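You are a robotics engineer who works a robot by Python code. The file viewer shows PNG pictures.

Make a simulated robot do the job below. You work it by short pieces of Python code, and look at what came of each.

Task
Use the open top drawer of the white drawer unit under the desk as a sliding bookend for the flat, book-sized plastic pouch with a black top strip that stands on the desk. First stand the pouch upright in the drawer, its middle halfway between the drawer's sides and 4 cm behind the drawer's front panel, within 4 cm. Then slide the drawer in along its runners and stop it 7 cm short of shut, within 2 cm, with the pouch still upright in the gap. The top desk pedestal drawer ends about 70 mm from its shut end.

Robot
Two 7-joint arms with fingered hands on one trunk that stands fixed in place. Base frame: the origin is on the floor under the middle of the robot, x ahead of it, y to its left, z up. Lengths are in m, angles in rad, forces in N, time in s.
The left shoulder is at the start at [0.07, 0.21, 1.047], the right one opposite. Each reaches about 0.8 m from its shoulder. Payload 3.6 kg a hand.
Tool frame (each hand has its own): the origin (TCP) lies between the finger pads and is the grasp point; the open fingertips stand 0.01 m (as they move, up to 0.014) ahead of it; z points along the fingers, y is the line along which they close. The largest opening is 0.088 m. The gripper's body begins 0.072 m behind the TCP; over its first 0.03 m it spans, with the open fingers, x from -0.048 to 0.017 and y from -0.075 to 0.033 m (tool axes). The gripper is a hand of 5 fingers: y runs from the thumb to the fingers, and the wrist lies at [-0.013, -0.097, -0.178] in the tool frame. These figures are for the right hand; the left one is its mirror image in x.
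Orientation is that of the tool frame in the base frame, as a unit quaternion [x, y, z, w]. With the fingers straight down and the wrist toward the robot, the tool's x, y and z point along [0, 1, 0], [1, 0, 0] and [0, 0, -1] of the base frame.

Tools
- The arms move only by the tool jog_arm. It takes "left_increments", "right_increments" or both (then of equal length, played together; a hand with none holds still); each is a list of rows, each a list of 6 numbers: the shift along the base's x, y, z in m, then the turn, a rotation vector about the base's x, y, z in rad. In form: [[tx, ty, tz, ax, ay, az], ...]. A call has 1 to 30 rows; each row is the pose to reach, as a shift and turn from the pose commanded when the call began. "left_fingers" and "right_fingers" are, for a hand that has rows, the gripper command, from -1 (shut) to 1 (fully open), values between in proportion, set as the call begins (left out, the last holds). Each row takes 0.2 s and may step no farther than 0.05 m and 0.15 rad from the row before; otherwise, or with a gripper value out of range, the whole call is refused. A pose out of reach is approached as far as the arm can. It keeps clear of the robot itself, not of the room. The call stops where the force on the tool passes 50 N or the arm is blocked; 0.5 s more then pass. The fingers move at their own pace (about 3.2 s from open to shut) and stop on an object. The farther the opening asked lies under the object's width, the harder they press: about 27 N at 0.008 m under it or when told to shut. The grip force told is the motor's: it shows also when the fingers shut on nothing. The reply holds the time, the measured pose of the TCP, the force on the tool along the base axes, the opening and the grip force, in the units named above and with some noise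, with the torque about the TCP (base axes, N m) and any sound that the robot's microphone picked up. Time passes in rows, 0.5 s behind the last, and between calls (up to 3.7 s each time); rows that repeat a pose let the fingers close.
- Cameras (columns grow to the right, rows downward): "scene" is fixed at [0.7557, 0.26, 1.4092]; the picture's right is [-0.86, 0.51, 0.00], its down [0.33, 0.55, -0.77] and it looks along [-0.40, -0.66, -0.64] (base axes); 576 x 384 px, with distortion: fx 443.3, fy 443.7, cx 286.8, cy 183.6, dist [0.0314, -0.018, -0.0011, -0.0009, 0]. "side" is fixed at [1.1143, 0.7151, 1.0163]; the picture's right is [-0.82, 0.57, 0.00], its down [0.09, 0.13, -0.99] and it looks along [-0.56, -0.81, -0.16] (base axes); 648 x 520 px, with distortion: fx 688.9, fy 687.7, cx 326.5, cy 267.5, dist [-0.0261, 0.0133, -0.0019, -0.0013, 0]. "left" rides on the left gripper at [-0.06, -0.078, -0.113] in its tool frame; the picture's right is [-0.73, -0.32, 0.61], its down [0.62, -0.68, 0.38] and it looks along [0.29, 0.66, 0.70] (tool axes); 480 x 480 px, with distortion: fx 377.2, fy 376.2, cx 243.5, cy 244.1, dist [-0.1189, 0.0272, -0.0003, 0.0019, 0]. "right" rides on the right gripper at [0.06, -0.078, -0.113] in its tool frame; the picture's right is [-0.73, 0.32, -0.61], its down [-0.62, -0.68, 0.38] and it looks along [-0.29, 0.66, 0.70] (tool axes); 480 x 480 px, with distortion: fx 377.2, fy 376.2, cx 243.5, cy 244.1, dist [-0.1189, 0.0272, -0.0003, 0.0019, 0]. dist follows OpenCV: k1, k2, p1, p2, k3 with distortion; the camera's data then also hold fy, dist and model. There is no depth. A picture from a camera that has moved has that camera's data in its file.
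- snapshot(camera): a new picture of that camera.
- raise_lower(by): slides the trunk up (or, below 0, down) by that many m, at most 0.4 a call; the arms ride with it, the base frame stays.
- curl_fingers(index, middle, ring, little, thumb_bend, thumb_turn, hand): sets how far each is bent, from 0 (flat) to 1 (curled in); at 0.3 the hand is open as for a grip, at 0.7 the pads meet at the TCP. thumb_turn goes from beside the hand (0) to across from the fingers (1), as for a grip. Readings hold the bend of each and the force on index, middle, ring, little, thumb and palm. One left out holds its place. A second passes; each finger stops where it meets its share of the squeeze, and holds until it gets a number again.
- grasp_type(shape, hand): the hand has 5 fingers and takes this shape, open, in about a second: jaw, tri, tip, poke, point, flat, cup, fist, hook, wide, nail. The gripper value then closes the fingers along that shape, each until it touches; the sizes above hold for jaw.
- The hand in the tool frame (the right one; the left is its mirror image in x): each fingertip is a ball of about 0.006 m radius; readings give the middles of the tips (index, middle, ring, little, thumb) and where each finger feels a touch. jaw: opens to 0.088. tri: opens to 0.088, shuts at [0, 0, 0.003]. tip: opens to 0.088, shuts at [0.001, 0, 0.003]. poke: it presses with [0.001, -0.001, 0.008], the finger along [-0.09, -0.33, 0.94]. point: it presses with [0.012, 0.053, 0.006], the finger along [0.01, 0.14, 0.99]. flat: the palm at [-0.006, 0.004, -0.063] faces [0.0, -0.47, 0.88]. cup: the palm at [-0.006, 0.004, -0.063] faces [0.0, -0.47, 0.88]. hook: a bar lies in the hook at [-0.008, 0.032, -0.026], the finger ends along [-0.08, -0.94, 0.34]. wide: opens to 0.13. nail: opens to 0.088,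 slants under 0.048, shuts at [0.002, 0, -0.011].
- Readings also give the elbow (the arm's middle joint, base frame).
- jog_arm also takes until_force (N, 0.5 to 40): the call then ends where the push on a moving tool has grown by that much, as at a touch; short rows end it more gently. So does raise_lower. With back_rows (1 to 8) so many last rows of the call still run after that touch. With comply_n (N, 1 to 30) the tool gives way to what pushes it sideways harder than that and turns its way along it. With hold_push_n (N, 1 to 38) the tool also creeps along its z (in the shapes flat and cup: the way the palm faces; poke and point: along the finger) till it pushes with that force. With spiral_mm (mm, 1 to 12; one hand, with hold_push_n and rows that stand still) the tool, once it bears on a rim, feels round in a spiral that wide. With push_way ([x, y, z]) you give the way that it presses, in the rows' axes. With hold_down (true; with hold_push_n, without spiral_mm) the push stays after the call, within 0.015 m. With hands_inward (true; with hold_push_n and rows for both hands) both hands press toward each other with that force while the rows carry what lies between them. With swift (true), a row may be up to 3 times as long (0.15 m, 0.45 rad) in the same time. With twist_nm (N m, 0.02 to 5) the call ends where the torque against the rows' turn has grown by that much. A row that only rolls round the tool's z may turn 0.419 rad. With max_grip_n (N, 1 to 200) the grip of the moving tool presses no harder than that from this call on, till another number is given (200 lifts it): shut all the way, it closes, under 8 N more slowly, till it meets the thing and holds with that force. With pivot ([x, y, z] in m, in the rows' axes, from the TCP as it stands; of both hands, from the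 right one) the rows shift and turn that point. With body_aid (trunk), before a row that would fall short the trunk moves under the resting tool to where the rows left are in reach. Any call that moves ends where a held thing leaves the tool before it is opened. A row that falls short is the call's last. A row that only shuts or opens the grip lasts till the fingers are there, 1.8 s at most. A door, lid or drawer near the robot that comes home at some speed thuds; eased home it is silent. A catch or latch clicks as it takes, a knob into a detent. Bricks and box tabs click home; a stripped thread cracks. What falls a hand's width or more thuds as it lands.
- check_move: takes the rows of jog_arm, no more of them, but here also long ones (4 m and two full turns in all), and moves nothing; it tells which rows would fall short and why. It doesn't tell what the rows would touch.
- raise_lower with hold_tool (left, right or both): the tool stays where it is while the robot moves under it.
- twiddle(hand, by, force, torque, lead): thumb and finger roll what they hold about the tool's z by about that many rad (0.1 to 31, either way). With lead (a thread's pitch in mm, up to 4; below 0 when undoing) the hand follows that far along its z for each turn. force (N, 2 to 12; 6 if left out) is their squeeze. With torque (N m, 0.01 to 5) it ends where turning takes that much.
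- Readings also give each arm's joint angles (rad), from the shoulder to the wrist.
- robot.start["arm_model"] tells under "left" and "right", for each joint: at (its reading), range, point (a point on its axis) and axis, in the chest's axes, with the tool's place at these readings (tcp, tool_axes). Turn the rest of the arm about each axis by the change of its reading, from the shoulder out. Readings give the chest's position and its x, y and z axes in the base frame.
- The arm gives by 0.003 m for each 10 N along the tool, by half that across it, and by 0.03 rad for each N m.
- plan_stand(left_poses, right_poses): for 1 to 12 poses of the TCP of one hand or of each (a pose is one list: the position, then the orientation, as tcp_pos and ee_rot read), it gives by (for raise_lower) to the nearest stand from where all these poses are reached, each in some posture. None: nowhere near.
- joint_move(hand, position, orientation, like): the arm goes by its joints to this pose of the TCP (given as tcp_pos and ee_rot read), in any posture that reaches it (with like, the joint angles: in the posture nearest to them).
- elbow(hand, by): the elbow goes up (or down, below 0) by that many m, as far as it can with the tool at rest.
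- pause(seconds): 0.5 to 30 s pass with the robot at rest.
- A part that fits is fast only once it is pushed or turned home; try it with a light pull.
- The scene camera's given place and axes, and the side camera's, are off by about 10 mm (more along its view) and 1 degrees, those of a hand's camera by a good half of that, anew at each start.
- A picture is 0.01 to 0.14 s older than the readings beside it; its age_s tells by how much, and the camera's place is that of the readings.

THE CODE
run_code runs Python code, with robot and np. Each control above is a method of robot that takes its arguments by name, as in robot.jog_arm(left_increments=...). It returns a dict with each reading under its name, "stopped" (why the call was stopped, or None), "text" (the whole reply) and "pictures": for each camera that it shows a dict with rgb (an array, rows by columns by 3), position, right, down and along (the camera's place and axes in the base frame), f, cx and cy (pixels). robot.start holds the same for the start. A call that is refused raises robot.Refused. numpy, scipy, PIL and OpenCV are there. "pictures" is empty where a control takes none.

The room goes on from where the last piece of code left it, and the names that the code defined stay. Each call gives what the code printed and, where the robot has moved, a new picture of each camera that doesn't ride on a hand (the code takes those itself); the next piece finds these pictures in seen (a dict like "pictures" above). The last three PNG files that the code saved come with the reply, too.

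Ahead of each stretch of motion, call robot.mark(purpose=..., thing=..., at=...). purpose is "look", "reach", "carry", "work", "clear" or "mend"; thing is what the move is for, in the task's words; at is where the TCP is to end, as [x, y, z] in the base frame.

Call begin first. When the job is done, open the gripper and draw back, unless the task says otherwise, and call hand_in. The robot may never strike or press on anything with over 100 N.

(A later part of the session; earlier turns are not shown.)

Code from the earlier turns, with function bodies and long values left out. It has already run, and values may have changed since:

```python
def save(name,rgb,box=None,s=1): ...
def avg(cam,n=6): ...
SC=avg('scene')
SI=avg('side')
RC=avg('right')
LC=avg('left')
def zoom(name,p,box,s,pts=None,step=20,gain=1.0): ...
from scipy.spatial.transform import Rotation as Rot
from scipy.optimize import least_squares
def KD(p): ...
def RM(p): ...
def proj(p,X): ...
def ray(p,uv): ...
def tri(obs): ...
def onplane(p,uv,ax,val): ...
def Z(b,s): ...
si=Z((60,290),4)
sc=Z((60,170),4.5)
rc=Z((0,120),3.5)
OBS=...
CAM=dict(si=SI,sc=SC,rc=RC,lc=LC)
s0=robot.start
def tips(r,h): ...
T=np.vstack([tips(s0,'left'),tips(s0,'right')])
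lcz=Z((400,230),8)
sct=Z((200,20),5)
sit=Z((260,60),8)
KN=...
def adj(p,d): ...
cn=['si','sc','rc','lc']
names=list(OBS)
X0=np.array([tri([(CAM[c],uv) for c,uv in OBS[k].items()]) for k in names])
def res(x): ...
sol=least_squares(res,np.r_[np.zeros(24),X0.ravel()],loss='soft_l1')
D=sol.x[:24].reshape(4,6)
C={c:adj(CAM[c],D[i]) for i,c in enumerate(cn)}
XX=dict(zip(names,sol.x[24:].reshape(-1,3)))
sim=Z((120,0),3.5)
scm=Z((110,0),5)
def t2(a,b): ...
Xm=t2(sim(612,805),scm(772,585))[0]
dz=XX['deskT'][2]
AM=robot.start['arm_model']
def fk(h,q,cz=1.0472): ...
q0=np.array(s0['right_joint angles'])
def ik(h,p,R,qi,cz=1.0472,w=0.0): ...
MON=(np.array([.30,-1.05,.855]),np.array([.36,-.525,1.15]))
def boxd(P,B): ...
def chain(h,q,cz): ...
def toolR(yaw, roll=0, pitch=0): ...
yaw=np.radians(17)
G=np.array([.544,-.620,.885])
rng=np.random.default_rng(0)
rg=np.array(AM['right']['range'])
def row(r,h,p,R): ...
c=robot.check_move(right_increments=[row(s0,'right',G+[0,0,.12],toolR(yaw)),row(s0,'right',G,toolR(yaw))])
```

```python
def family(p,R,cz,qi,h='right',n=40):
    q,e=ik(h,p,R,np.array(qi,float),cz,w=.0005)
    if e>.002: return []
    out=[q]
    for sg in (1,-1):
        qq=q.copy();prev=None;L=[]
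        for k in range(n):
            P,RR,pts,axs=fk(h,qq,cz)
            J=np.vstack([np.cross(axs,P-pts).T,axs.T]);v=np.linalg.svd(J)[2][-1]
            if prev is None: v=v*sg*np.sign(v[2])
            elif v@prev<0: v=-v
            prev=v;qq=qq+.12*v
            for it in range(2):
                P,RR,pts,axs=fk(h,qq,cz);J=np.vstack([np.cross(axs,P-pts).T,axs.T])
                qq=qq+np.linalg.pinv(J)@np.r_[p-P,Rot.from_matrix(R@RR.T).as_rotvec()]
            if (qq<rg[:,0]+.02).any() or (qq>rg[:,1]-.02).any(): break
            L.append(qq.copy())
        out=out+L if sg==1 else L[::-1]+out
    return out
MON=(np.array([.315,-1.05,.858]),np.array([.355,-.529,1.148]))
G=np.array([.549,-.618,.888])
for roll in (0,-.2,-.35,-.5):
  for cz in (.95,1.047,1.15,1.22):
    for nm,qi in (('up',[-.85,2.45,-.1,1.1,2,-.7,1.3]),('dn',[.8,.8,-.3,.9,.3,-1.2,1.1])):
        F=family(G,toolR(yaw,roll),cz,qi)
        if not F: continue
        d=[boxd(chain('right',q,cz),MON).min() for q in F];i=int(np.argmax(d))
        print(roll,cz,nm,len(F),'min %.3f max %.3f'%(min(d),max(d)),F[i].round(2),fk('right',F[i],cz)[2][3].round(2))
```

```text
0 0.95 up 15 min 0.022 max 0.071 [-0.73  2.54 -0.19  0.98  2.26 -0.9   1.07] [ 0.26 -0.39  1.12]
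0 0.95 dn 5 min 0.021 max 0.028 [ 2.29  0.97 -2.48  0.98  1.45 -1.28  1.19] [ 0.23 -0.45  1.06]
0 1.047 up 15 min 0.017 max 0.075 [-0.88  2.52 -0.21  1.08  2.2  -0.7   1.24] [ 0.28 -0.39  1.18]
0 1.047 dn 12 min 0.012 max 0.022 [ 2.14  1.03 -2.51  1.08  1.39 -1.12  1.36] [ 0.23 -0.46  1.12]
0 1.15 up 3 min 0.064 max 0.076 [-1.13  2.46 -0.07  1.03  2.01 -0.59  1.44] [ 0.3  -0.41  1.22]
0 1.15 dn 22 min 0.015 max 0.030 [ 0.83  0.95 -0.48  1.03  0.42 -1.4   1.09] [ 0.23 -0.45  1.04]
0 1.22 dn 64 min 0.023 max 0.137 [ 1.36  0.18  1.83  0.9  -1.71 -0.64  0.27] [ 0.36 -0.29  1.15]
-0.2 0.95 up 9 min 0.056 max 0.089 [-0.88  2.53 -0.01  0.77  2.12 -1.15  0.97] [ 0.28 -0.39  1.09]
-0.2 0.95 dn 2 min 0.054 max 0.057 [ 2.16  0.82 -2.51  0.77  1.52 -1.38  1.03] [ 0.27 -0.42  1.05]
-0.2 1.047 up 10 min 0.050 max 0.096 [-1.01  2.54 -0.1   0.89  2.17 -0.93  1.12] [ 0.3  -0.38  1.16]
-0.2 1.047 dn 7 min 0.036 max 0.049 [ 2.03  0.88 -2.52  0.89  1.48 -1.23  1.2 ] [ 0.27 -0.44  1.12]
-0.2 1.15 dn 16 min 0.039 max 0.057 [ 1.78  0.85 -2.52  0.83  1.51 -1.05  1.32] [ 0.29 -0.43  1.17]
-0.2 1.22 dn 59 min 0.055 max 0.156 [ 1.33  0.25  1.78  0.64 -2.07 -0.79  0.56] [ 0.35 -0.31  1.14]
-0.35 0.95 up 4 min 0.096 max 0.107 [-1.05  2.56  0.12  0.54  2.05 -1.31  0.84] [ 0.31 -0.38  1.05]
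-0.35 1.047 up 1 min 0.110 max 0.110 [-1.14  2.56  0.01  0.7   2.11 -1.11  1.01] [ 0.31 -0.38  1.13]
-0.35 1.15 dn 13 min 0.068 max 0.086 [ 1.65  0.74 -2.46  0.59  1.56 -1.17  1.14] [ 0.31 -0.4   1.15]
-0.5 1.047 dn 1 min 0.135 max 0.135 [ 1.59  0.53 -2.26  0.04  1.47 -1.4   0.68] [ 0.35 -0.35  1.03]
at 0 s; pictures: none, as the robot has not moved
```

```python
def fams(p,R,cz,h='right'):
    o={}
    for nm,qi in (('up',[-.85,2.45,-.1,1.1,2,-.7,1.3]),('dn',[.8,.6,-.8,.9,.6,-1.2,1.1])):
        F=family(np.array(p),R,cz,qi)
        if F: o[nm]=F
    return o
PL=np.array([.502,-.251,.628])
for roll in (-.2,-.3):
  for cz in (.7,.8,.9,1.0,1.047,1.1):
    for nm,F in fams(PL,toolR(0,roll),cz).items():
        print('place',roll,cz,nm,len(F),F[0].round(2),F[-1].round(2),fk('right',F[0],cz)[2][3].round(2),fk('right',F[-1],cz)[2][3].round(2))
for roll,pitch,yw in ((-.25,0,17),(-.3,0,17),(-.2,-.12,17),(-.2,.12,17),(-.25,0,12),(-.2,-.12,12),(-.1,-.2,12)):
  print('wrist',G+toolR(np.radians(yw),roll,pitch)@[-.013,-.097,-.178])
  for cz in (1.047,1.1,1.15,1.2):
    for nm,F in fams(G,toolR(np.radians(yw),roll,pitch),cz).items():
        d=[boxd(chain('right',q,cz),MON).min() for q in F];i=int(np.argmax(d))
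        print('grasp',roll,pitch,yw,cz,nm,len(F),'min %.3f max %.3f'%(min(d),max(d)),F[0].round(2),F[-1].round(2))
zoom('a.png',SI,(320,0,648,260),4,gain=1.5)
```

```text
place -0.2 1.0 dn 2 [ 1.7   0.3  -2.52  1.38  1.68 -1.35  2.49] [ 1.66  0.34 -2.44  1.38  1.62 -1.4   2.5 ] [ 0.37 -0.29  1.01] [ 0.37 -0.3   1.01]
place -0.2 1.047 dn 3 [ 1.57  0.27 -2.52  1.25  1.65 -1.31  2.49] [ 1.5   0.34 -2.37  1.25  1.52 -1.4   2.49] [ 0.37 -0.27  1.02] [ 0.36 -0.29  1.01]
place -0.2 1.1 dn 4 [ 1.4   0.22 -2.49  1.06  1.61 -1.28  2.45] [ 1.31  0.31 -2.25  1.06  1.4  -1.4   2.44] [ 0.36 -0.26  1.03] [ 0.35 -0.28  1.01]
place -0.3 1.0 dn 1 [ 1.67  0.27 -2.52  1.27  1.77 -1.4   2.36] [ 1.67  0.27 -2.52  1.27  1.77 -1.4   2.36] [ 0.37 -0.27  1.01] [ 0.37 -0.27  1.01]
place -0.3 1.047 dn 2 [ 1.54  0.23 -2.53  1.14  1.75 -1.36  2.34] [ 1.51  0.26 -2.45  1.14  1.68 -1.4   2.34] [ 0.37 -0.26  1.01] [ 0.37 -0.27  1.01]
place -0.3 1.1 dn 3 [ 1.36  0.17 -2.5   0.92  1.72 -1.33  2.28] [ 1.32  0.23 -2.35  0.92  1.57 -1.4   2.29] [ 0.36 -0.25  1.01] [ 0.36 -0.26  1.  ]
wrist [ 0.5507 -0.516   1.0637]
grasp -0.25 0 17 1.047 up 8 min 0.061 max 0.097 [-1.05  2.53 -0.02  0.83  2.1  -1.01  1.1 ] [-1.12  2.32  0.54  0.83  1.56 -1.23  1.16]
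grasp -0.25 0 17 1.047 dn 6 min 0.045 max 0.057 [ 1.99  0.85 -2.51  0.83  1.49 -1.26  1.16] [ 1.82  0.94 -2.05  0.83  1.18 -1.4   1.13]
grasp -0.25 0 17 1.1 dn 10 min 0.042 max 0.060 [ 1.88  0.84 -2.53  0.82  1.51 -1.17  1.23] [ 1.56  0.96 -1.7   0.82  0.97 -1.4   1.14]
grasp -0.25 0 17 1.15 dn 15 min 0.047 max 0.067 [ 1.75  0.81 -2.53  0.76  1.55 -1.08  1.26] [ 1.25  0.91 -1.23  0.76  0.69 -1.4   1.1 ]
grasp -0.25 0 17 1.2 dn 59 min 0.058 max 0.162 [ 1.58  0.75 -2.51  0.63  1.61 -1.    1.26] [ 1.53  0.32  2.28  0.63 -2.83 -0.73  0.77]
wrist [ 0.5591 -0.5135  1.0619]
grasp -0.3 0 17 1.047 up 6 min 0.077 max 0.104 [-1.1   2.54 -0.01  0.77  2.11 -1.06  1.05] [-1.13  2.4   0.39  0.77  1.72 -1.2   1.11]
grasp -0.3 0 17 1.047 dn 5 min 0.054 max 0.065 [ 1.95  0.82 -2.49  0.77  1.5  -1.3   1.11] [ 1.83  0.89 -2.13  0.77  1.23 -1.4   1.09]
grasp -0.3 0 17 1.1 dn 9 min 0.051 max 0.069 [ 1.84  0.8  -2.52  0.75  1.53 -1.2   1.18] [ 1.59  0.91 -1.8   0.75  1.02 -1.4   1.11]
grasp -0.3 0 17 1.15 dn 14 min 0.056 max 0.076 [ 1.71  0.77 -2.51  0.68  1.57 -1.12  1.21] [ 1.3   0.87 -1.32  0.68  0.72 -1.4   1.07]
grasp -0.3 0 17 1.2 dn 58 min 0.071 max 0.162 [ 1.54  0.7  -2.53  0.53  1.68 -1.03  1.18] [ 1.48  0.34  2.23  0.53 -2.82 -0.83  0.78]
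wrist [ 0.5338 -0.4997  1.0524]
grasp -0.2 -0.12 17 1.047 up 11 min 0.046 max 0.101 [-0.95  2.56 -0.11  1.04  1.94 -0.86  1.34] [-1.1   2.2   0.68  1.04  1.25 -1.25  1.35]
grasp -0.2 -0.12 17 1.047 dn 7 min 0.036 max 0.048 [ 2.07  0.93 -2.52  1.04  1.29 -1.23  1.36] [ 1.81  1.04 -1.97  1.04  0.98 -1.4   1.27]
grasp -0.2 -0.12 17 1.1 up 7 min 0.065 max 0.105 [-1.08  2.56 -0.11  1.03  1.92 -0.79  1.43] [-1.11  2.33  0.34  1.03  1.47 -1.03  1.47]
grasp -0.2 -0.12 17 1.1 dn 11 min 0.035 max 0.052 [ 1.95  0.91 -2.54  1.03  1.29 -1.14  1.44] [ 1.49  1.05 -1.61  1.03  0.8  -1.4   1.28]
grasp -0.2 -0.12 17 1.15 dn 16 min 0.039 max 0.057 [ 1.82  0.88 -2.53  0.97  1.29 -1.05  1.51] [ 1.13  0.99 -1.13  0.97  0.55 -1.4   1.23]
grasp -0.2 -0.12 17 1.2 dn 59 min 0.046 max 0.168 [ 1.66  0.83 -2.52  0.87  1.32 -0.97  1.55] [ 1.53  0.2   2.16  0.87 -2.7  -0.51  0.76]
wrist [ 0.5507 -0.5391  1.0752]
grasp -0.2 0.12 17 1.047 up 5 min 0.073 max 0.091 [-1.11  2.53 -0.07  0.67  2.37 -1.06  0.91] [-1.12  2.42  0.24  0.67  2.04 -1.15  0.99]
grasp -0.2 0.12 17 1.047 dn 7 min 0.043 max 0.056 [ 1.95  0.81 -2.54  0.67  1.71 -1.26  1.02] [ 1.79  0.9  -2.    0.67  1.3  -1.4   1.01]
grasp -0.2 0.12 17 1.1 dn 11 min 0.040 max 0.057 [ 1.84  0.82 -2.52  0.67  1.71 -1.17  1.08] [ 1.53  0.93 -1.6   0.67  1.05 -1.4   1.03]
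grasp -0.2 0.12 17 1.15 dn 17 min 0.046 max 0.064 [ 1.71  0.79 -2.52  0.61  1.77 -1.08  1.09] [ 1.24  0.86 -1.06  0.61  0.69 -1.4   0.97]
grasp -0.2 0.12 17 1.2 dn 59 min 0.062 max 0.138 [ 1.53  0.72 -2.54  0.44  1.91 -1.01  1.04] [ 1.49  0.44  2.33  0.44 -2.75 -0.89  0.71]
wrist [ 0.5596 -0.5166  1.0637]
grasp -0.25 0 12 1.047 up 5 min 0.081 max 0.103 [-1.11  2.54 -0.    0.74  2.14 -1.09  1.12] [-1.13  2.43  0.31  0.74  1.82 -1.2   1.18]
grasp -0.25 0 12 1.047 dn 5 min 0.055 max 0.067 [ 1.95  0.8  -2.54  0.74  1.56 -1.3   1.19] [ 1.85  0.87 -2.18  0.74  1.29 -1.4   1.17]
grasp -0.25 0 12 1.1 dn 8 min 0.052 max 0.067 [ 1.83  0.81 -2.48  0.73  1.53 -1.23  1.25] [ 1.61  0.9  -1.85  0.73  1.08 -1.4   1.2 ]
grasp -0.25 0 12 1.15 dn 13 min 0.057 max 0.075 [ 1.69  0.77 -2.48  0.66  1.58 -1.14  1.27] [ 1.33  0.87 -1.38  0.66  0.78 -1.4   1.16]
grasp -0.25 0 12 1.2 dn 58 min 0.073 max 0.158 [ 1.52  0.7  -2.52  0.49  1.7  -1.06  1.24] [ 1.47  0.36  2.26  0.49 -2.83 -0.87  0.88]
wrist [ 0.5442 -0.4988  1.0524]
grasp -0.2 -0.12 12 1.047 up 10 min 0.055 max 0.105 [-1.    2.56 -0.07  0.97  1.95 -0.95  1.37] [-1.12  2.25  0.64  0.97  1.32 -1.28  1.39]
grasp -0.2 -0.12 12 1.047 dn 5 min 0.045 max 0.055 [ 2.02  0.89 -2.49  0.97  1.31 -1.28  1.39] [ 1.87  0.98 -2.13  0.97  1.09 -1.4   1.34]
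grasp -0.2 -0.12 12 1.1 up 4 min 0.088 max 0.109 [-1.12  2.56 -0.06  0.96  1.95 -0.88  1.44] [-1.13  2.45  0.16  0.96  1.71 -0.99  1.48]
grasp -0.2 -0.12 12 1.1 dn 9 min 0.042 max 0.059 [ 1.92  0.87 -2.54  0.96  1.35 -1.18  1.47] [ 1.59  1.   -1.81  0.96  0.91 -1.4   1.36]
grasp -0.2 -0.12 12 1.15 dn 13 min 0.046 max 0.064 [ 1.77  0.85 -2.5   0.89  1.33 -1.11  1.52] [ 1.28  0.97 -1.38  0.89  0.68 -1.4   1.33]
grasp -0.2 -0.12 12 1.2 dn 21 min 0.055 max 0.078 [ 1.63  0.78 -2.52  0.78  1.4  -1.02  1.55] [ 0.93  0.8  -0.67  0.78  0.21 -1.39  1.17]
wrist [ 0.5244 -0.4899  1.0437]
grasp -0.1 -0.2 12 1.047 up 12 min 0.042 max 0.102 [-0.92  2.56 -0.13  1.15  1.78 -0.84  1.62] [-1.11  2.13  0.75  1.15  1.09 -1.3   1.55]
grasp -0.1 -0.2 12 1.047 dn 6 min 0.035 max 0.045 [ 2.07  0.98 -2.48  1.14  1.14 -1.26  1.57] [ 1.83  1.08 -2.02  1.14  0.91 -1.4   1.48]
grasp -0.1 -0.2 12 1.1 up 8 min 0.058 max 0.106 [-1.04  2.56 -0.11  1.12  1.74 -0.77  1.73] [-1.11  2.26  0.42  1.12  1.27 -1.08  1.7 ]
grasp -0.1 -0.2 12 1.1 dn 10 min 0.034 max 0.047 [ 1.95  0.96 -2.49  1.12  1.13 -1.18  1.66] [ 1.49  1.09 -1.65  1.12  0.74 -1.4   1.49]
grasp -0.1 -0.2 12 1.15 dn 15 min 0.038 max 0.052 [ 1.81  0.93 -2.48  1.06  1.13 -1.1   1.73] [ 1.11  1.03 -1.17  1.07  0.51 -1.4   1.44]
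grasp -0.1 -0.2 12 1.2 dn 59 min 0.045 max 0.168 [ 1.67  0.87 -2.49  0.96  1.16 -1.    1.8 ] [ 1.51  0.14  2.12  0.96 -2.67 -0.41  0.91]
at 0 s; pictures: a.png
```

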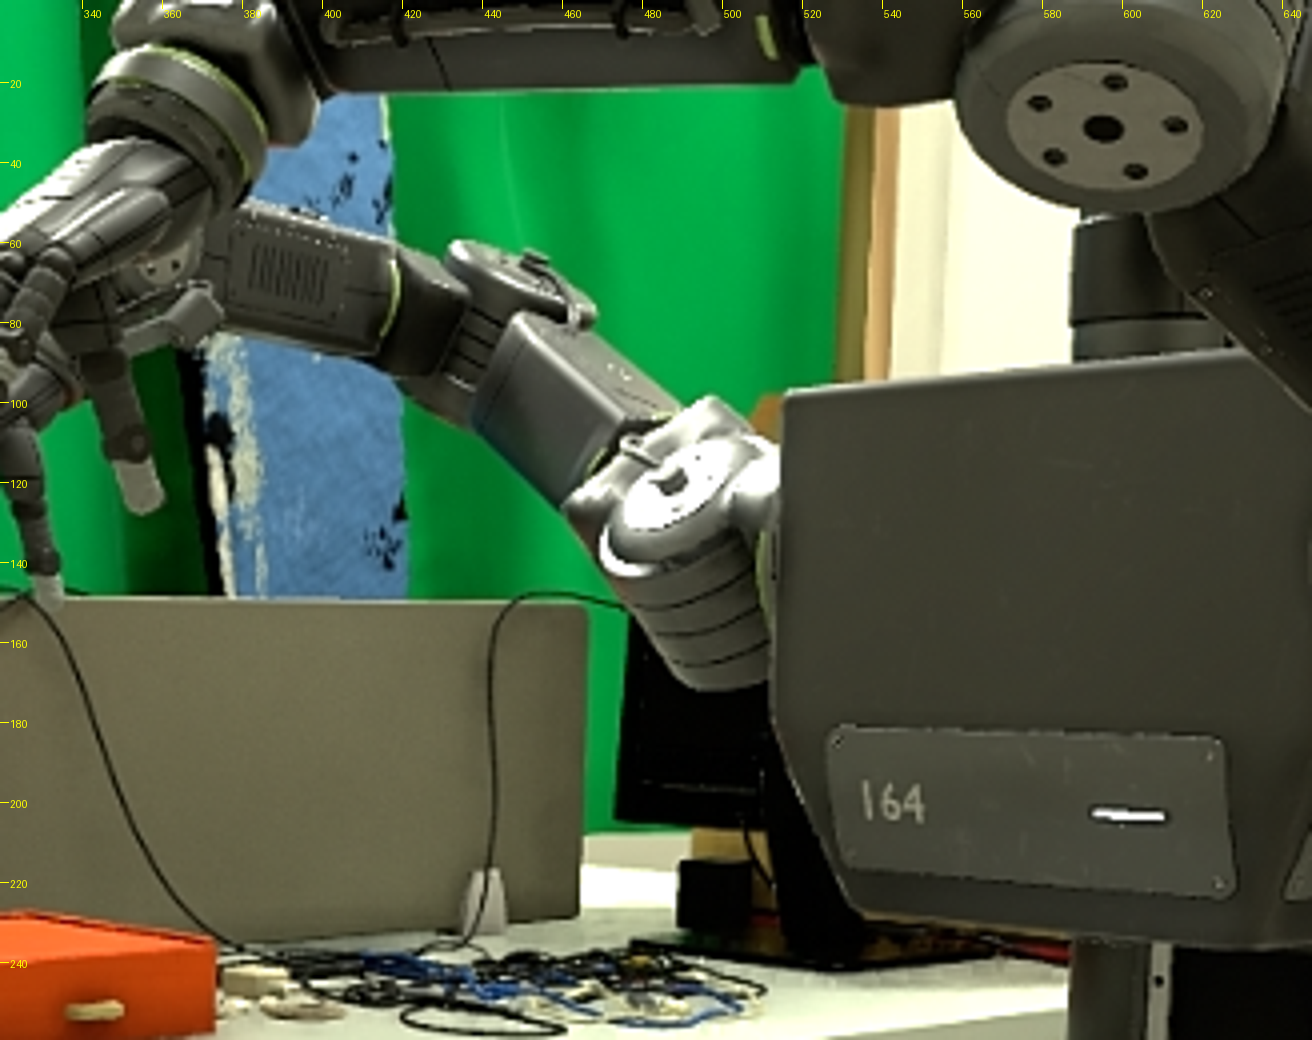

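```python
def ikf(h,p,R,qi,cz,it=60):
    q=np.array(qi,float)
    for k in range(it):
        P,RR,pts,axs=fk(h,q,cz);e=np.r_[p-P,.3*Rot.from_matrix(R@RR.T).as_rotvec()]
        if np.linalg.norm(e)<2e-4: break
        J=np.vstack([np.cross(axs,P-pts).T,.3*axs.T]);dq=J.T@np.linalg.solve(J@J.T+1e-4*np.eye(6),e)
        lim=((q<=rg[:,0]+.021)&(dq<0))|((q>=rg[:,1]-.021)&(dq>0))
        if lim.any(): J[:,lim]=0;dq=J.T@np.linalg.solve(J@J.T+1e-4*np.eye(6),e)
        q=np.clip(q+dq*min(1,.4/max(1e-9,abs(dq).max())),rg[:,0]+.02,rg[:,1]-.02)
    return q,np.linalg.norm(e)
def allf(p,R,cz,h='right'):
    o=[];p=np.array(p)
    for q3 in (-2.4,-1.5,-.5,.5,1.5,2.4):
        q,e=ikf(h,p,R,[1.1,.4,q3,.9,-q3*.8,-1.0,1.4] if h=='right' else [1.1,.2,q3,.9,q3*.8,1.0,-1.4],cz)
        if e<.001 and not any(np.abs(np.array(F)-q).max(1).min()<.2 for F in o):
            F=family(p,R,cz,q,h,n=70)
            if F:o.append(F)
    return o
for roll in (0,-.15,-.3):
  for cz in (1.0,1.05,1.1,1.15,1.2):
    for F in allf(PL,toolR(0,roll),cz):
        print('place',roll,cz,len(F),F[0].round(2),F[-1].round(2))
    for F in allf(PL+[0,-.03,.14],toolR(0,roll),cz):
        print('   above',roll,cz,len(F),F[0].round(2),F[-1].round(2))
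for roll in (0,-.15,-.3):
  for cz in (1.05,1.1,1.15,1.2):
    for dzz in (0,.06):
      for F in allf(G+[0,0,dzz],toolR(yaw,roll),cz):
        d=[boxd(chain('right',q,cz),MON).min() for q in F]
        print('grasp',roll,cz,dzz,len(F),'min %.3f max %.3f'%(min(d),max(d)),F[0].round(2),F[-1].round(2))
```

```text
1.6 ] [ 0.42 -0.35  0.43  1.06 -1.14 -1.29  1.56]
   above 0 1.15 3 [ 1.72  0.42 -2.54  1.55  1.43 -1.25  2.75] [ 1.64  0.5  -2.39  1.55  1.33 -1.36  2.72]
place 0 1.2 14 [ 1.11  0.11 -2.54  0.74  1.48 -1.06  2.6 ] [ 0.77  0.26 -1.44  0.74  0.53 -1.38  2.38]
place 0 1.2 15 [ 0.47  0.   -0.29  0.74 -0.5  -1.39  1.96] [ 0.59 -0.38  0.87  0.74 -1.54 -1.03  1.72]
   above 0 1.2 5 [ 1.58  0.37 -2.54  1.42  1.4  -1.19  2.76] [ 1.43  0.52 -2.23  1.42  1.18 -1.39  2.7 ]
place -0.15 1.0 2 [ 1.72  0.31 -2.53  1.43  1.65 -1.32  2.56] [ 1.68  0.35 -2.46  1.43  1.59 -1.37  2.56]
place -0.15 1.05 3 [ 1.58  0.27 -2.54  1.3   1.62 -1.27  2.56] [ 1.52  0.34 -2.39  1.3   1.49 -1.37  2.56]
place -0.15 1.1 4 [ 1.43  0.22 -2.53  1.12  1.6  -1.22  2.53] [ 1.34  0.31 -2.3   1.12  1.4  -1.36  2.52]
   above -0.15 1.1 1 [ 1.82  0.42 -2.53  1.52  1.62 -1.36  2.52] [ 1.82  0.42 -2.53  1.52  1.62 -1.36  2.52]
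place -0.15 1.15 7 [ 1.26  0.15 -2.53  0.87  1.61 -1.18  2.45] [ 1.1   0.28 -2.04  0.87  1.17 -1.39  2.41]
place -0.15 1.15 3 [ 0.53 -0.3   0.46  0.87 -1.17 -1.39  1.54] [ 0.57 -0.36  0.62  0.87 -1.31 -1.33  1.51]
   above -0.15 1.15 2 [ 1.69  0.38 -2.53  1.42  1.59 -1.3   2.53] [ 1.66  0.42 -2.46  1.42  1.53 -1.35  2.53]
place -0.15 1.2 56 [ 1.    0.01 -2.52  0.38  1.68 -1.16  2.23] [ 0.94 -0.25  2.12  0.38 -2.84 -1.    1.95]
   above -0.15 1.2 4 [ 1.55  0.33 -2.53  1.28  1.56 -1.24  2.53] [ 1.45  0.44 -2.3   1.28  1.38 -1.39  2.51]
place -0.3 1.0 1 [ 1.67  0.26 -2.54  1.27  1.79 -1.39  2.35] [ 1.67  0.26 -2.54  1.27  1.79 -1.39  2.35]
place -0.3 1.05 2 [ 1.53  0.22 -2.54  1.13  1.76 -1.35  2.33] [ 1.51  0.25 -2.47  1.13  1.69 -1.39  2.34]
place -0.3 1.1 3 [ 1.37  0.16 -2.55  0.92  1.76 -1.31  2.28] [ 1.33  0.21 -2.39  0.92  1.61 -1.38  2.29]
place -0.3 1.15 5 [ 1.17  0.06 -2.54  0.58  1.79 -1.29  2.15] [ 1.1   0.13 -2.22  0.58  1.46 -1.39  2.15]
place -0.3 1.15 18 [ 0.73 -0.3   0.77  0.58 -1.45 -1.39  1.55] [ 1.1  -0.33  2.18  0.58 -2.81 -1.08  1.76]
   above -0.3 1.15 1 [ 1.65  0.32 -2.54  1.26  1.73 -1.37  2.32] [ 1.65  0.32 -2.54  1.26  1.73 -1.37  2.32]
   above -0.3 1.2 2 [ 1.51  0.27 -2.54  1.11  1.72 -1.32  2.3 ] [ 1.48  0.3  -2.47  1.11  1.65 -1.36  2.3 ]
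grasp 0 1.05 0 11 min 0.012 max 0.021 [ 2.11  1.04 -2.47  1.08  1.36 -1.13  1.36] [ 1.58  1.15 -1.53  1.08  0.94 -1.39  1.24]
grasp 0 1.05 0 24 min 0.127 max 0.142 [ 1.2   0.25  0.88  1.08 -0.97 -1.38  0.23] [ 2.04  0.27  2.31  1.08 -2.81 -0.56  0.55]
grasp 0 1.05 0.06 7 min 0.016 max 0.025 [ 2.24  1.   -2.51  1.04  1.43 -1.22  1.27] [ 1.97  1.11 -1.95  1.04  1.13 -1.39  1.21]
grasp 0 1.05 0.06 21 min 0.126 max 0.141 [ 1.38  0.24  0.93  1.04 -1.13 -1.39  0.18] [ 2.11  0.24  2.22  1.04 -2.75 -0.69  0.48]
grasp 0 1.1 0 16 min 0.012 max 0.022 [ 2.    1.03 -2.48  1.07  1.35 -1.04  1.43] [ 1.19  1.12 -1.07  1.07  0.75 -1.39  1.22]
grasp 0 1.1 0 27 min 0.119 max 0.142 [ 1.02  0.32  0.73  1.07 -0.74 -1.39  0.35] [ 1.95  0.29  2.36  1.07 -2.8  -0.48  0.58]
grasp 0 1.1 0.06 10 min 0.012 max 0.024 [ 2.13  1.04 -2.47  1.08  1.37 -1.15  1.35] [ 1.66  1.15 -1.63  1.08  0.98 -1.39  1.24]
grasp 0 1.1 0.06 23 min 0.128 max 0.142 [ 1.24  0.24  0.9   1.08 -1.01 -1.37  0.21] [ 2.05  0.26  2.29  1.08 -2.77 -0.58  0.52]
grasp 0 1.15 0 21 min 0.015 max 0.027 [ 1.87  1.   -2.48  1.03  1.36 -0.93  1.5 ] [ 0.87  0.99 -0.6   1.03  0.49 -1.38  1.14]
grasp 0 1.15 0 30 min 0.101 max 0.141 [ 0.85  0.42  0.54  1.03 -0.5  -1.38  0.53] [ 1.83  0.32  2.4   1.03 -2.79 -0.42  0.61]
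grasp 0 1.15 0.06 15 min 0.012 max 0.035 [ 2.02  1.04 -2.48  1.08  1.35 -1.06  1.42] [ 1.27  1.13 -1.16  1.08  0.79 -1.39  1.23]
grasp 0 1.15 0.06 26 min 0.122 max 0.142 [ 1.05  0.3   0.76  1.08 -0.79 -1.39  0.33] [ 1.96  0.28  2.34  1.08 -2.77 -0.49  0.55]
grasp 0 1.2 0 64 min 0.020 max 0.139 [ 1.71  0.95 -2.47  0.94  1.38 -0.83  1.54] [ 1.7   0.35  2.45  0.94 -2.8  -0.38  0.68]
grasp 0 1.2 0.06 20 min 0.014 max 0.051 [ 1.9   1.01 -2.49  1.04  1.36 -0.95  1.49] [ 0.93  1.02 -0.7   1.04  0.56 -1.38  1.16]
grasp 0 1.2 0.06 30 min 0.105 max 0.142 [ 0.88  0.4   0.58  1.04 -0.54 -1.39  0.49] [ 1.86  0.32  2.41  1.04 -2.84 -0.42  0.63]
grasp -0.15 1.05 0 7 min 0.029 max 0.040 [ 2.03  0.93 -2.47  0.94  1.42 -1.22  1.25] [ 1.79  1.03 -1.92  0.94  1.1  -1.39  1.19]
grasp -0.15 1.05 0 21 min 0.148 max 0.161 [ 1.25  0.26  0.86  0.94 -1.13 -1.37  0.26] [ 1.92  0.23  2.2   0.94 -2.78 -0.73  0.55]
grasp -0.15 1.05 0.06 4 min 0.036 max 0.043 [ 2.15  0.9  -2.49  0.9   1.47 -1.3   1.15] [ 2.04  0.96 -2.22  0.9   1.29 -1.39  1.13]
grasp -0.15 1.05 0.06 19 min 0.147 max 0.160 [ 1.42  0.25  0.92  0.9  -1.28 -1.39  0.21] [ 2.01  0.23  2.15  0.9  -2.78 -0.85  0.51]
grasp -0.15 1.1 0 11 min 0.028 max 0.042 [ 1.92  0.93 -2.47  0.93  1.42 -1.13  1.31] [ 1.48  1.04 -1.54  0.93  0.91 -1.39  1.2 ]
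grasp -0.15 1.1 0 24 min 0.137 max 0.161 [ 1.08  0.32  0.71  0.93 -0.9  -1.39  0.36] [ 1.84  0.25  2.25  0.93 -2.79 -0.66  0.6 ]
grasp -0.15 1.1 0.06 6 min 0.030 max 0.042 [ 2.05  0.93 -2.47  0.94  1.43 -1.23  1.23] [ 1.85  1.02 -2.01  0.94  1.15 -1.38  1.19]
grasp -0.15 1.1 0.06 21 min 0.149 max 0.161 [ 1.28  0.25  0.88  0.94 -1.17 -1.37  0.25] [ 1.95  0.24  2.22  0.94 -2.82 -0.74  0.57]
grasp -0.15 1.15 0 16 min 0.031 max 0.047 [ 1.79  0.9  -2.47  0.88  1.44 -1.04  1.36] [ 1.14  0.98 -1.06  0.88  0.65 -1.39  1.15]
grasp -0.15 1.15 0 27 min 0.117 max 0.159 [ 0.94  0.42  0.49  0.88 -0.64 -1.39  0.53] [ 1.72  0.27  2.28  0.88 -2.77 -0.61  0.65]
grasp -0.15 1.15 0.06 10 min 0.027 max 0.053 [ 1.95  0.93 -2.47  0.94  1.42 -1.15  1.3 ] [ 1.55  1.05 -1.64  0.94  0.95 -1.39  1.2 ]
grasp -0.15 1.15 0.06 23 min 0.140 max 0.161 [ 1.12  0.31  0.74  0.94 -0.95 -1.39  0.34] [ 1.85  0.24  2.22  0.94 -2.75 -0.67  0.57]
grasp -0.15 1.2 0 61 min 0.039 max 0.155 [ 1.66  0.83 -2.54  0.78  1.55 -0.92  1.38] [ 1.6   0.31  2.32  0.78 -2.79 -0.58  0.73]
grasp -0.15 1.2 0.06 15 min 0.030 max 0.067 [ 1.82  0.91 -2.47  0.9   1.43 -1.06  1.35] [ 1.2   1.   -1.15  0.9   0.7  -1.39  1.16]
grasp -0.15 1.2 0.06 26 min 0.126 max 0.160 [ 0.98  0.37  0.6   0.9  -0.76 -1.37  0.46] [ 1.76  0.28  2.3   0.9  -2.82 -0.61  0.66]
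grasp -0.3 1.05 0 4 min 0.056 max 0.065 [ 1.94  0.82 -2.49  0.77  1.5  -1.29  1.12] [ 1.86  0.87 -2.22  0.77  1.3  -1.37  1.1 ]
grasp -0.3 1.05 0 19 min 0.160 max 0.175 [ 1.3   0.3   0.82  0.77 -1.25 -1.39  0.32] [ 1.81  0.24  2.1   0.77 -2.77 -0.91  0.56]
grasp -0.3 1.05 0.06 1 min 0.069 max 0.069 [ 2.04  0.79 -2.51  0.71  1.53 -1.37  1.02] [ 2.04  0.79 -2.51  0.71  1.53 -1.37  1.02]
grasp -0.3 1.05 0.06 16 min 0.164 max 0.173 [ 1.49  0.27  0.98  0.72 -1.51 -1.38  0.27] [ 1.91  0.25  2.06  0.71 -2.79 -1.02  0.52]
grasp -0.3 1.1 0 7 min 0.052 max 0.067 [ 1.83  0.81 -2.48  0.75  1.5  -1.22  1.18] [ 1.64  0.9  -1.93  0.75  1.11 -1.37  1.13]
grasp -0.3 1.1 0 22 min 0.150 max 0.175 [ 1.16  0.34  0.68  0.75 -1.06 -1.39  0.4 ] [ 1.74  0.26  2.18  0.75 -2.84 -0.84  0.64]
grasp -0.3 1.1 0.06 4 min 0.056 max 0.066 [ 1.96  0.81 -2.49  0.76  1.5  -1.31  1.1 ] [ 1.88  0.87 -2.22  0.76  1.3  -1.39  1.09]
grasp -0.3 1.1 0.06 19 min 0.161 max 0.175 [ 1.32  0.29  0.83  0.76 -1.28 -1.39  0.31] [ 1.84  0.24  2.12  0.76 -2.81 -0.92  0.57]
grasp -0.3 1.15 0 12 min 0.056 max 0.074 [ 1.69  0.78 -2.46  0.68  1.52 -1.14  1.21] [ 1.35  0.88 -1.45  0.68  0.81 -1.38  1.1 ]
grasp -0.3 1.15 0 24 min 0.135 max 0.171 [ 1.05  0.41  0.5   0.68 -0.84 -1.37  0.54] [ 1.62  0.28  2.19  0.68 -2.79 -0.81  0.69]
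grasp -0.3 1.15 0.06 7 min 0.052 max 0.074 [ 1.86  0.82 -2.48  0.76  1.5  -1.23  1.17] [ 1.67  0.91 -1.94  0.76  1.11 -1.39  1.12]
grasp -0.3 1.15 0.06 21 min 0.153 max 0.175 [ 1.19  0.33  0.72  0.76 -1.11 -1.39  0.38] [ 1.75  0.25  2.15  0.76 -2.8  -0.86  0.61]
grasp -0.3 1.2 0 57 min 0.071 max 0.162 [ 1.53  0.71 -2.48  0.53  1.63 -1.05  1.18] [ 1.47  0.34  2.2   0.53 -2.78 -0.83  0.77]
grasp -0.3 1.2 0.06 11 min 0.054 max 0.086 [ 1.72  0.79 -2.46  0.7   1.51 -1.15  1.2 ] [ 1.4   0.89 -1.54  0.7   0.87 -1.38  1.11]
grasp -0.3 1.2 0.06 24 min 0.136 max 0.172 [ 1.06  0.4   0.51  0.7  -0.85 -1.39  0.51] [ 1.64  0.28  2.19  0.7  -2.8  -0.82  0.68]
at 0 s; pictures: none, as the robot has not moved
```

```python
def inf(p,R,cz):
    p=np.array(p)
    for qi in ([1.2,.1,1.2,1.2,-1.4,-1.0,.8],[.8,-.3,.9,1.3,-1.4,-1.1,1.5]):
        q,e=ikf('right',p,R,qi,cz)
        if e<.001: return family(p,R,cz,q,n=70)
    return []
for roll in (.15,.3,.45):
  for cz in (1.05,1.12,1.2):
    print('roll',roll,'cz',cz)
    for nm,p,yw in (('pre',G+[0,0,.07],yaw),('grasp',G,yaw),('mid',[.54,-.42,.915],yaw),('above',[.5,-.3,.76],0),('place',PL,0),('rise',PL+[0,0,.06],0)):
        F=inf(p,toolR(yw,roll),cz)
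        if not F: print('   ',nm,'none');continue
        d=[boxd(chain('right',q,cz),MON).min() for q in F]
        print('   ',nm,len(F),'%.3f %.3f'%(min(d),max(d)),F[0].round(2),F[-1].round(2))
```

```text
roll 0.15 cz 1.05
    pre 23 0.101 0.120 [ 1.38  0.22  0.98  1.15 -1.03 -1.38  0.14] [ 2.24  0.28  2.31  1.15 -2.77 -0.55  0.47]
    grasp 26 0.102 0.121 [ 1.16  0.24  0.92  1.19 -0.83 -1.37  0.21] [ 2.13  0.32  2.39  1.19 -2.75 -0.4   0.48]
    mid none
    above none
    place none
    rise none
roll 0.15 cz 1.12
    pre 26 0.105 0.121 [ 1.16  0.24  0.92  1.19 -0.83 -1.37  0.21] [ 2.13  0.32  2.39  1.19 -2.75 -0.4   0.48]
    grasp 32 0.094 0.121 [ 0.88  0.35  0.7   1.17 -0.5  -1.38  0.43] [ 2.01  0.38  2.5   1.17 -2.84 -0.27  0.57]
    mid 1 0.204 0.204 [ 0.96 -0.37  0.87  1.76 -1.05 -1.39  0.27] [ 0.96 -0.37  0.87  1.76 -1.05 -1.39  0.27]
    above none
    place 3 0.349 0.349 [ 0.25 -0.25  0.15  1.32 -0.92 -1.38  1.62] [ 0.28 -0.35  0.29  1.32 -1.04 -1.29  1.56]
    rise none
roll 0.15 cz 1.2
    pre 33 0.088 0.121 [ 0.83  0.39  0.64  1.16 -0.42 -1.38  0.48] [ 1.99  0.39  2.5   1.16 -2.82 -0.26  0.56]
    grasp 67 0.006 0.119 [ 1.78  1.03 -2.53  1.06  1.29 -0.7   1.71] [ 1.78  0.4   2.53  1.06 -2.58 -0.21  0.44]
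    mid 4 0.204 0.204 [ 0.69 -0.26  0.72  1.7  -0.84 -1.38  0.47] [ 0.83 -0.38  0.93  1.7  -0.96 -1.23  0.35]
    above 2 0.267 0.267 [ 0.29 -0.32  0.34  1.52 -0.97 -1.37  1.33] [ 0.31 -0.37  0.41  1.52 -1.02 -1.32  1.3 ]
    place 15 0.311 0.349 [ 0.39  0.13 -0.52  0.91 -0.35 -1.38  2.14] [ 0.42 -0.37  0.61  0.91 -1.32 -0.99  1.77]
    rise 4 0.326 0.326 [ 0.26 -0.2   0.1   1.23 -0.88 -1.36  1.69] [ 0.29 -0.34  0.33  1.23 -1.06 -1.23  1.6 ]
roll 0.3 cz 1.05
    pre 26 0.073 0.098 [ 1.37  0.2   1.04  1.25 -0.91 -1.37  0.11] [ 2.36  0.37  2.43  1.25 -2.84 -0.39  0.49]
    grasp 30 0.073 0.099 [ 1.09  0.25  0.92  1.29 -0.64 -1.39  0.23] [ 2.24  0.42  2.49  1.29 -2.75 -0.24  0.42]
    mid none
    above none
    place 1 0.346 0.346 [ 0.17 -0.34  0.17  1.64 -0.96 -1.37  1.5 ] [ 0.17 -0.34  0.17  1.64 -0.96 -1.37  1.5 ]
    rise none
roll 0.3 cz 1.12
    pre 30 0.077 0.099 [ 1.09  0.25  0.92  1.29 -0.64 -1.39  0.23] [ 2.24  0.42  2.49  1.29 -2.75 -0.24  0.42]
    grasp 34 0.062 0.099 [ 0.72  0.46  0.59  1.26 -0.19 -1.39  0.59] [ 2.08  0.45  2.55  1.26 -2.37 -0.14  0.09]
    mid 1 0.191 0.191 [ 0.9  -0.36  0.87  1.85 -0.87 -1.39  0.28] [ 0.9  -0.36  0.87  1.85 -0.87 -1.39  0.28]
    above none
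    place 5 0.346 0.346 [ 0.16 -0.11 -0.04  1.4  -0.78 -1.37  1.8 ] [ 0.18 -0.33  0.24  1.4  -1.   -1.19  1.65]
    rise 1 0.322 0.322 [ 0.17 -0.34  0.17  1.61 -0.96 -1.35  1.52] [ 0.17 -0.34  0.17  1.61 -0.96 -1.35  1.52]
roll 0.3 cz 1.2
    pre 69 0.000 0.098 [ 2.    1.21 -2.47  1.25  1.16 -0.78  1.71] [ 2.05  0.45  2.55  1.25 -2.24 -0.14 -0.02]
    grasp 63 0.000 0.097 [ 1.79  1.12 -2.5   1.15  1.13 -0.6   1.88] [ 1.8   0.43  2.53  1.15 -1.55 -0.18 -0.54]
    mid 4 0.191 0.191 [ 0.6  -0.23  0.7   1.78 -0.65 -1.36  0.52] [ 0.74 -0.37  0.9   1.78 -0.76 -1.24  0.37]
    above 4 0.262 0.262 [ 0.16 -0.18  0.17  1.61 -0.81 -1.36  1.51] [ 0.21 -0.36  0.36  1.61 -0.95 -1.22  1.39]
    place 31 0.232 0.346 [ 0.94  0.35 -2.    1.02  0.65 -1.24  2.97] [ 0.29 -0.35  0.47  1.02 -1.23 -0.91  1.87]
    rise 8 0.322 0.322 [ 0.18 -0.01 -0.16  1.32 -0.68 -1.38  1.93] [ 0.21 -0.38  0.34  1.32 -1.08 -1.08  1.67]
roll 0.45 cz 1.05
    pre 28 0.046 0.078 [ 1.36  0.18  1.1   1.34 -0.78 -1.37  0.08] [ 2.46  0.45  2.49  1.34 -2.76 -0.25  0.37]
    grasp 28 0.049 0.078 [ 1.06  0.24  0.98  1.37 -0.5  -1.37  0.22] [ 2.31  0.49  2.53  1.37 -2.17 -0.14 -0.17]
    mid none
    above none
    place 3 0.345 0.345 [ 0.08 -0.2   0.02  1.7  -0.86 -1.35  1.69] [ 0.09 -0.33  0.14  1.7  -0.94 -1.24  1.6 ]
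    rise 1 0.320 0.320 [ 0.12 -0.35  0.1   1.86 -0.94 -1.39  1.47] [ 0.12 -0.35  0.1   1.86 -0.94 -1.39  1.47]
roll 0.45 cz 1.12
    pre 28 0.052 0.078 [ 1.06  0.24  0.98  1.37 -0.5  -1.37  0.22] [ 2.31  0.49  2.53  1.37 -2.17 -0.14 -0.17]
    grasp 68 0.000 0.077 [ 2.07  1.3  -2.49  1.33  1.06 -0.68  1.82] [ 2.1   0.49  2.54  1.33 -1.27 -0.19 -0.96]
    mid 1 0.178 0.178 [ 0.85 -0.37  0.89  1.93 -0.7  -1.37  0.3 ] [ 0.85 -0.37  0.89  1.93 -0.7  -1.37  0.3 ]
    above 2 0.258 0.258 [ 0.14 -0.29  0.21  1.89 -0.84 -1.36  1.37] [ 0.16 -0.35  0.27  1.89 -0.87 -1.31  1.33]
    place 8 0.345 0.345 [ 0.11  0.07 -0.26  1.46 -0.66 -1.37  2.07] [ 0.1  -0.33  0.21  1.46 -1.01 -1.05  1.77]
    rise 4 0.320 0.320 [ 0.07 -0.14 -0.04  1.67 -0.81 -1.37  1.76] [ 0.09 -0.33  0.15  1.67 -0.95 -1.21  1.62]
roll 0.45 cz 1.2
    pre 67 0.000 0.077 [ 2.05  1.29 -2.51  1.32  1.05 -0.65  1.86] [ 2.04  0.45  2.5   1.32 -1.21 -0.25 -0.93]
    grasp 64 0.000 0.076 [ 1.78  1.2  -2.49  1.21  0.94 -0.48  2.09] [ 1.79  0.43  2.5   1.21 -0.94 -0.32 -1.04]
    mid 7 0.178 0.178 [ 0.43 -0.09  0.55  1.85 -0.4  -1.39  0.73] [ 0.7  -0.38  0.93  1.85 -0.59 -1.19  0.36]
    above 7 0.258 0.258 [ 0.07  0.03 -0.05  1.67 -0.65 -1.37  1.79] [ 0.12 -0.35  0.33  1.67 -0.9  -1.09  1.49]
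    place 26 0.228 0.345 [ 0.71  0.42 -1.62  1.08  0.23 -1.31  2.97] [ 0.21 -0.35  0.42  1.08 -1.26 -0.8   2.01]
    rise 11 0.319 0.320 [ 0.15  0.16 -0.4   1.38 -0.57 -1.37  2.2 ] [ 0.13 -0.38  0.32  1.38 -1.09 -0.95  1.79]
at 0 s; pictures: none, as the robot has not moved
```

```python
def outf(p,R,cz):
    p=np.array(p)
    for qi in ([1.8,.8,-2.3,.9,1.5,-1.2,1.0],[.8,.8,-1.2,1.3,1.4,-.6,-1.]):
        q,e=ikf('right',p,R,qi,cz)
        if e<.001: return family(p,R,cz,q,n=50)
    return []
G=np.array([.547,-.6185,.885])
for roll,pitch,yw in ((-.4,0,17),(-.45,0,17),(-.4,-.08,17),(-.5,-.08,17),(-.4,-.08,14),(-.5,-.15,17),(-.6,-.15,17)):
  for cz in (1.047,1.1,1.15):
    s=''
    for nm,p in (('pre',G+[-.005,.018,.06]),('grasp',G)):
        F=outf(p,toolR(np.radians(yw),roll,pitch),cz)
        if not F: s+=' none |';continue
        d=[boxd(chain('right',q,cz),MON).min() for q in F]
        s+=' %d %.3f %.3f %s |'%(len(F),min(d),max(d),F[0].round(2))
    print(roll,pitch,yw,cz,s)
for cz in (1.047,1.12):
  for nm,p,yw in (('m1',[.53,-.5,.91],.5),('mid',[.52,-.39,.905],1.3),('m2',[.51,-.32,.85],2.3),('above',[.5,-.29,.76],np.pi),('place',PL,np.pi)):
    F=outf(p,toolR(yw,-.4),cz)
    if not F: print('   ',nm,'none');continue
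    d=[boxd(chain('right',q,cz),MON).min() for q in F]
    print(cz,nm,len(F),'%.3f %.3f'%(min(d),max(d)),F[0].round(2),F[-1].round(2))
```

```text
-0.4 0 17 1.047  none | 2 0.079 0.082 [ 1.87  0.75 -2.47  0.64  1.51 -1.35  1.02] |
-0.4 0 17 1.1  1 0.079 0.079 [ 1.95  0.79 -2.49  0.81  1.46 -1.39  1.11] | 6 0.073 0.086 [ 1.75  0.74 -2.46  0.61  1.53 -1.27  1.07] |
-0.4 0 17 1.15  3 0.077 0.087 [ 1.85  0.78 -2.49  0.8   1.48 -1.32  1.17] | 13 0.080 0.099 [ 1.61  0.68 -2.53  0.5   1.65 -1.18  1.08] |
-0.45 0 17 1.047  none | 2 0.091 0.094 [ 1.82  0.7  -2.48  0.54  1.53 -1.37  0.96] |
-0.45 0 17 1.1  none | 5 0.089 0.099 [ 1.69  0.69 -2.46  0.5   1.55 -1.3   1.  ] |
-0.45 0 17 1.15  2 0.090 0.095 [ 1.81  0.74 -2.49  0.72  1.49 -1.34  1.12] | 21 0.104 0.116 [ 1.51  0.61 -2.5   0.29  1.7  -1.22  0.95] |
-0.4 -0.08 17 1.047  none | 3 0.069 0.076 [ 1.93  0.79 -2.52  0.8   1.41 -1.32  1.14] |
-0.4 -0.08 17 1.1  1 0.074 0.074 [ 1.98  0.83 -2.47  0.93  1.33 -1.39  1.21] | 6 0.066 0.081 [ 1.81  0.77 -2.52  0.77  1.42 -1.24  1.2 ] |
-0.4 -0.08 17 1.15  4 0.070 0.086 [ 1.9   0.8  -2.54  0.92  1.39 -1.29  1.28] | 11 0.068 0.090 [ 1.67  0.74 -2.5   0.68  1.46 -1.17  1.23] |
-0.5 -0.08 17 1.047  none | 2 0.092 0.096 [ 1.85  0.71 -2.52  0.66  1.45 -1.36  1.03] |
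-0.5 -0.08 17 1.1  none | 5 0.089 0.101 [ 1.73  0.7  -2.51  0.61  1.47 -1.29  1.09] |
-0.5 -0.08 17 1.15  2 0.095 0.100 [ 1.83  0.73 -2.54  0.8   1.42 -1.34  1.18] | 11 0.095 0.112 [ 1.57  0.65 -2.49  0.47  1.51 -1.22  1.08] |
-0.4 -0.08 14 1.047  none | 2 0.080 0.083 [ 1.9   0.76 -2.51  0.72  1.44 -1.35  1.14] |
-0.4 -0.08 14 1.1  1 0.083 0.083 [ 1.98  0.78 -2.53  0.87  1.41 -1.39  1.22] | 5 0.075 0.088 [ 1.77  0.74 -2.5   0.69  1.46 -1.27  1.2 ] |
-0.4 -0.08 14 1.15  3 0.080 0.090 [ 1.87  0.78 -2.53  0.85  1.42 -1.32  1.28] | 10 0.078 0.097 [ 1.63  0.7  -2.49  0.59  1.5  -1.2   1.22] |
-0.5 -0.15 17 1.047  none | 1 0.086 0.086 [ 1.89  0.77 -2.47  0.8   1.29 -1.37  1.13] |
-0.5 -0.15 17 1.1  none | 4 0.082 0.092 [ 1.76  0.75 -2.47  0.75  1.31 -1.3   1.19] |
-0.5 -0.15 17 1.15  2 0.088 0.093 [ 1.84  0.78 -2.49  0.9   1.28 -1.36  1.26] | 9 0.085 0.106 [ 1.63  0.68 -2.54  0.65  1.41 -1.2   1.22] |
-0.6 -0.15 17 1.047  none | 1 0.106 0.106 [ 1.82  0.69 -2.51  0.67  1.35 -1.39  1.02] |
-0.6 -0.15 17 1.1  none | 3 0.105 0.112 [ 1.68  0.67 -2.46  0.6   1.34 -1.34  1.07] |
-0.6 -0.15 17 1.15  1 0.108 0.108 [ 1.78  0.71 -2.49  0.78  1.31 -1.39  1.16] | 11 0.111 0.129 [ 1.52  0.59 -2.52  0.42  1.47 -1.24  1.06] |
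    m1 none
1.047 mid 5 0.091 0.102 [ 2.38  1.02 -2.51  1.94  1.09 -1.24  1.08] [ 2.13  1.14 -2.17  1.94  1.   -1.39  0.99]
1.047 m2 29 0.090 0.115 [ 2.31  1.26 -2.52  2.07  1.14 -0.64  0.14] [ 0.38  0.94 -0.14  2.07  0.94 -1.36 -0.34]
1.047 above 29 0.062 0.105 [ 1.97  1.14 -2.49  1.74  2.53 -0.52 -1.87] [ 0.32  0.85 -0.17  1.75  1.45 -1.35 -1.43]
1.047 place 39 0.088 0.197 [ 1.61  0.84 -2.55  1.53  0.29  0.31  0.4 ] [ 0.19  0.41  0.    1.53 -2.07  1.39  1.41]
1.12 m1 1 0.097 0.097 [ 2.04  0.87 -2.49  1.38  1.28 -1.39  1.44] [ 2.04  0.87 -2.49  1.38  1.28 -1.39  1.44]
1.12 mid 8 0.086 0.099 [ 2.17  1.03 -2.49  1.93  0.91 -1.18  1.22] [ 1.7   1.18 -1.88  1.93  0.79 -1.38  1.04]
1.12 m2 33 0.084 0.158 [ 2.09  1.2  -2.55  2.01  0.8  -0.49  0.43] [ 0.19  0.63  0.03  2.01  0.73 -1.38 -0.6 ]
1.12 above 31 0.064 0.126 [ 1.74  1.05 -2.46  1.62  2.82 -0.42 -2.22] [ 0.23  0.69 -0.11  1.62  1.33 -1.34 -1.6 ]
1.12 place 41 0.106 0.205 [ 1.37  0.71 -2.51  1.28  0.59  0.4   0.11] [ 0.22  0.21  0.17  1.28 -2.24  1.37  1.13]
at 0 s; pictures: none, as the robot has not moved
```

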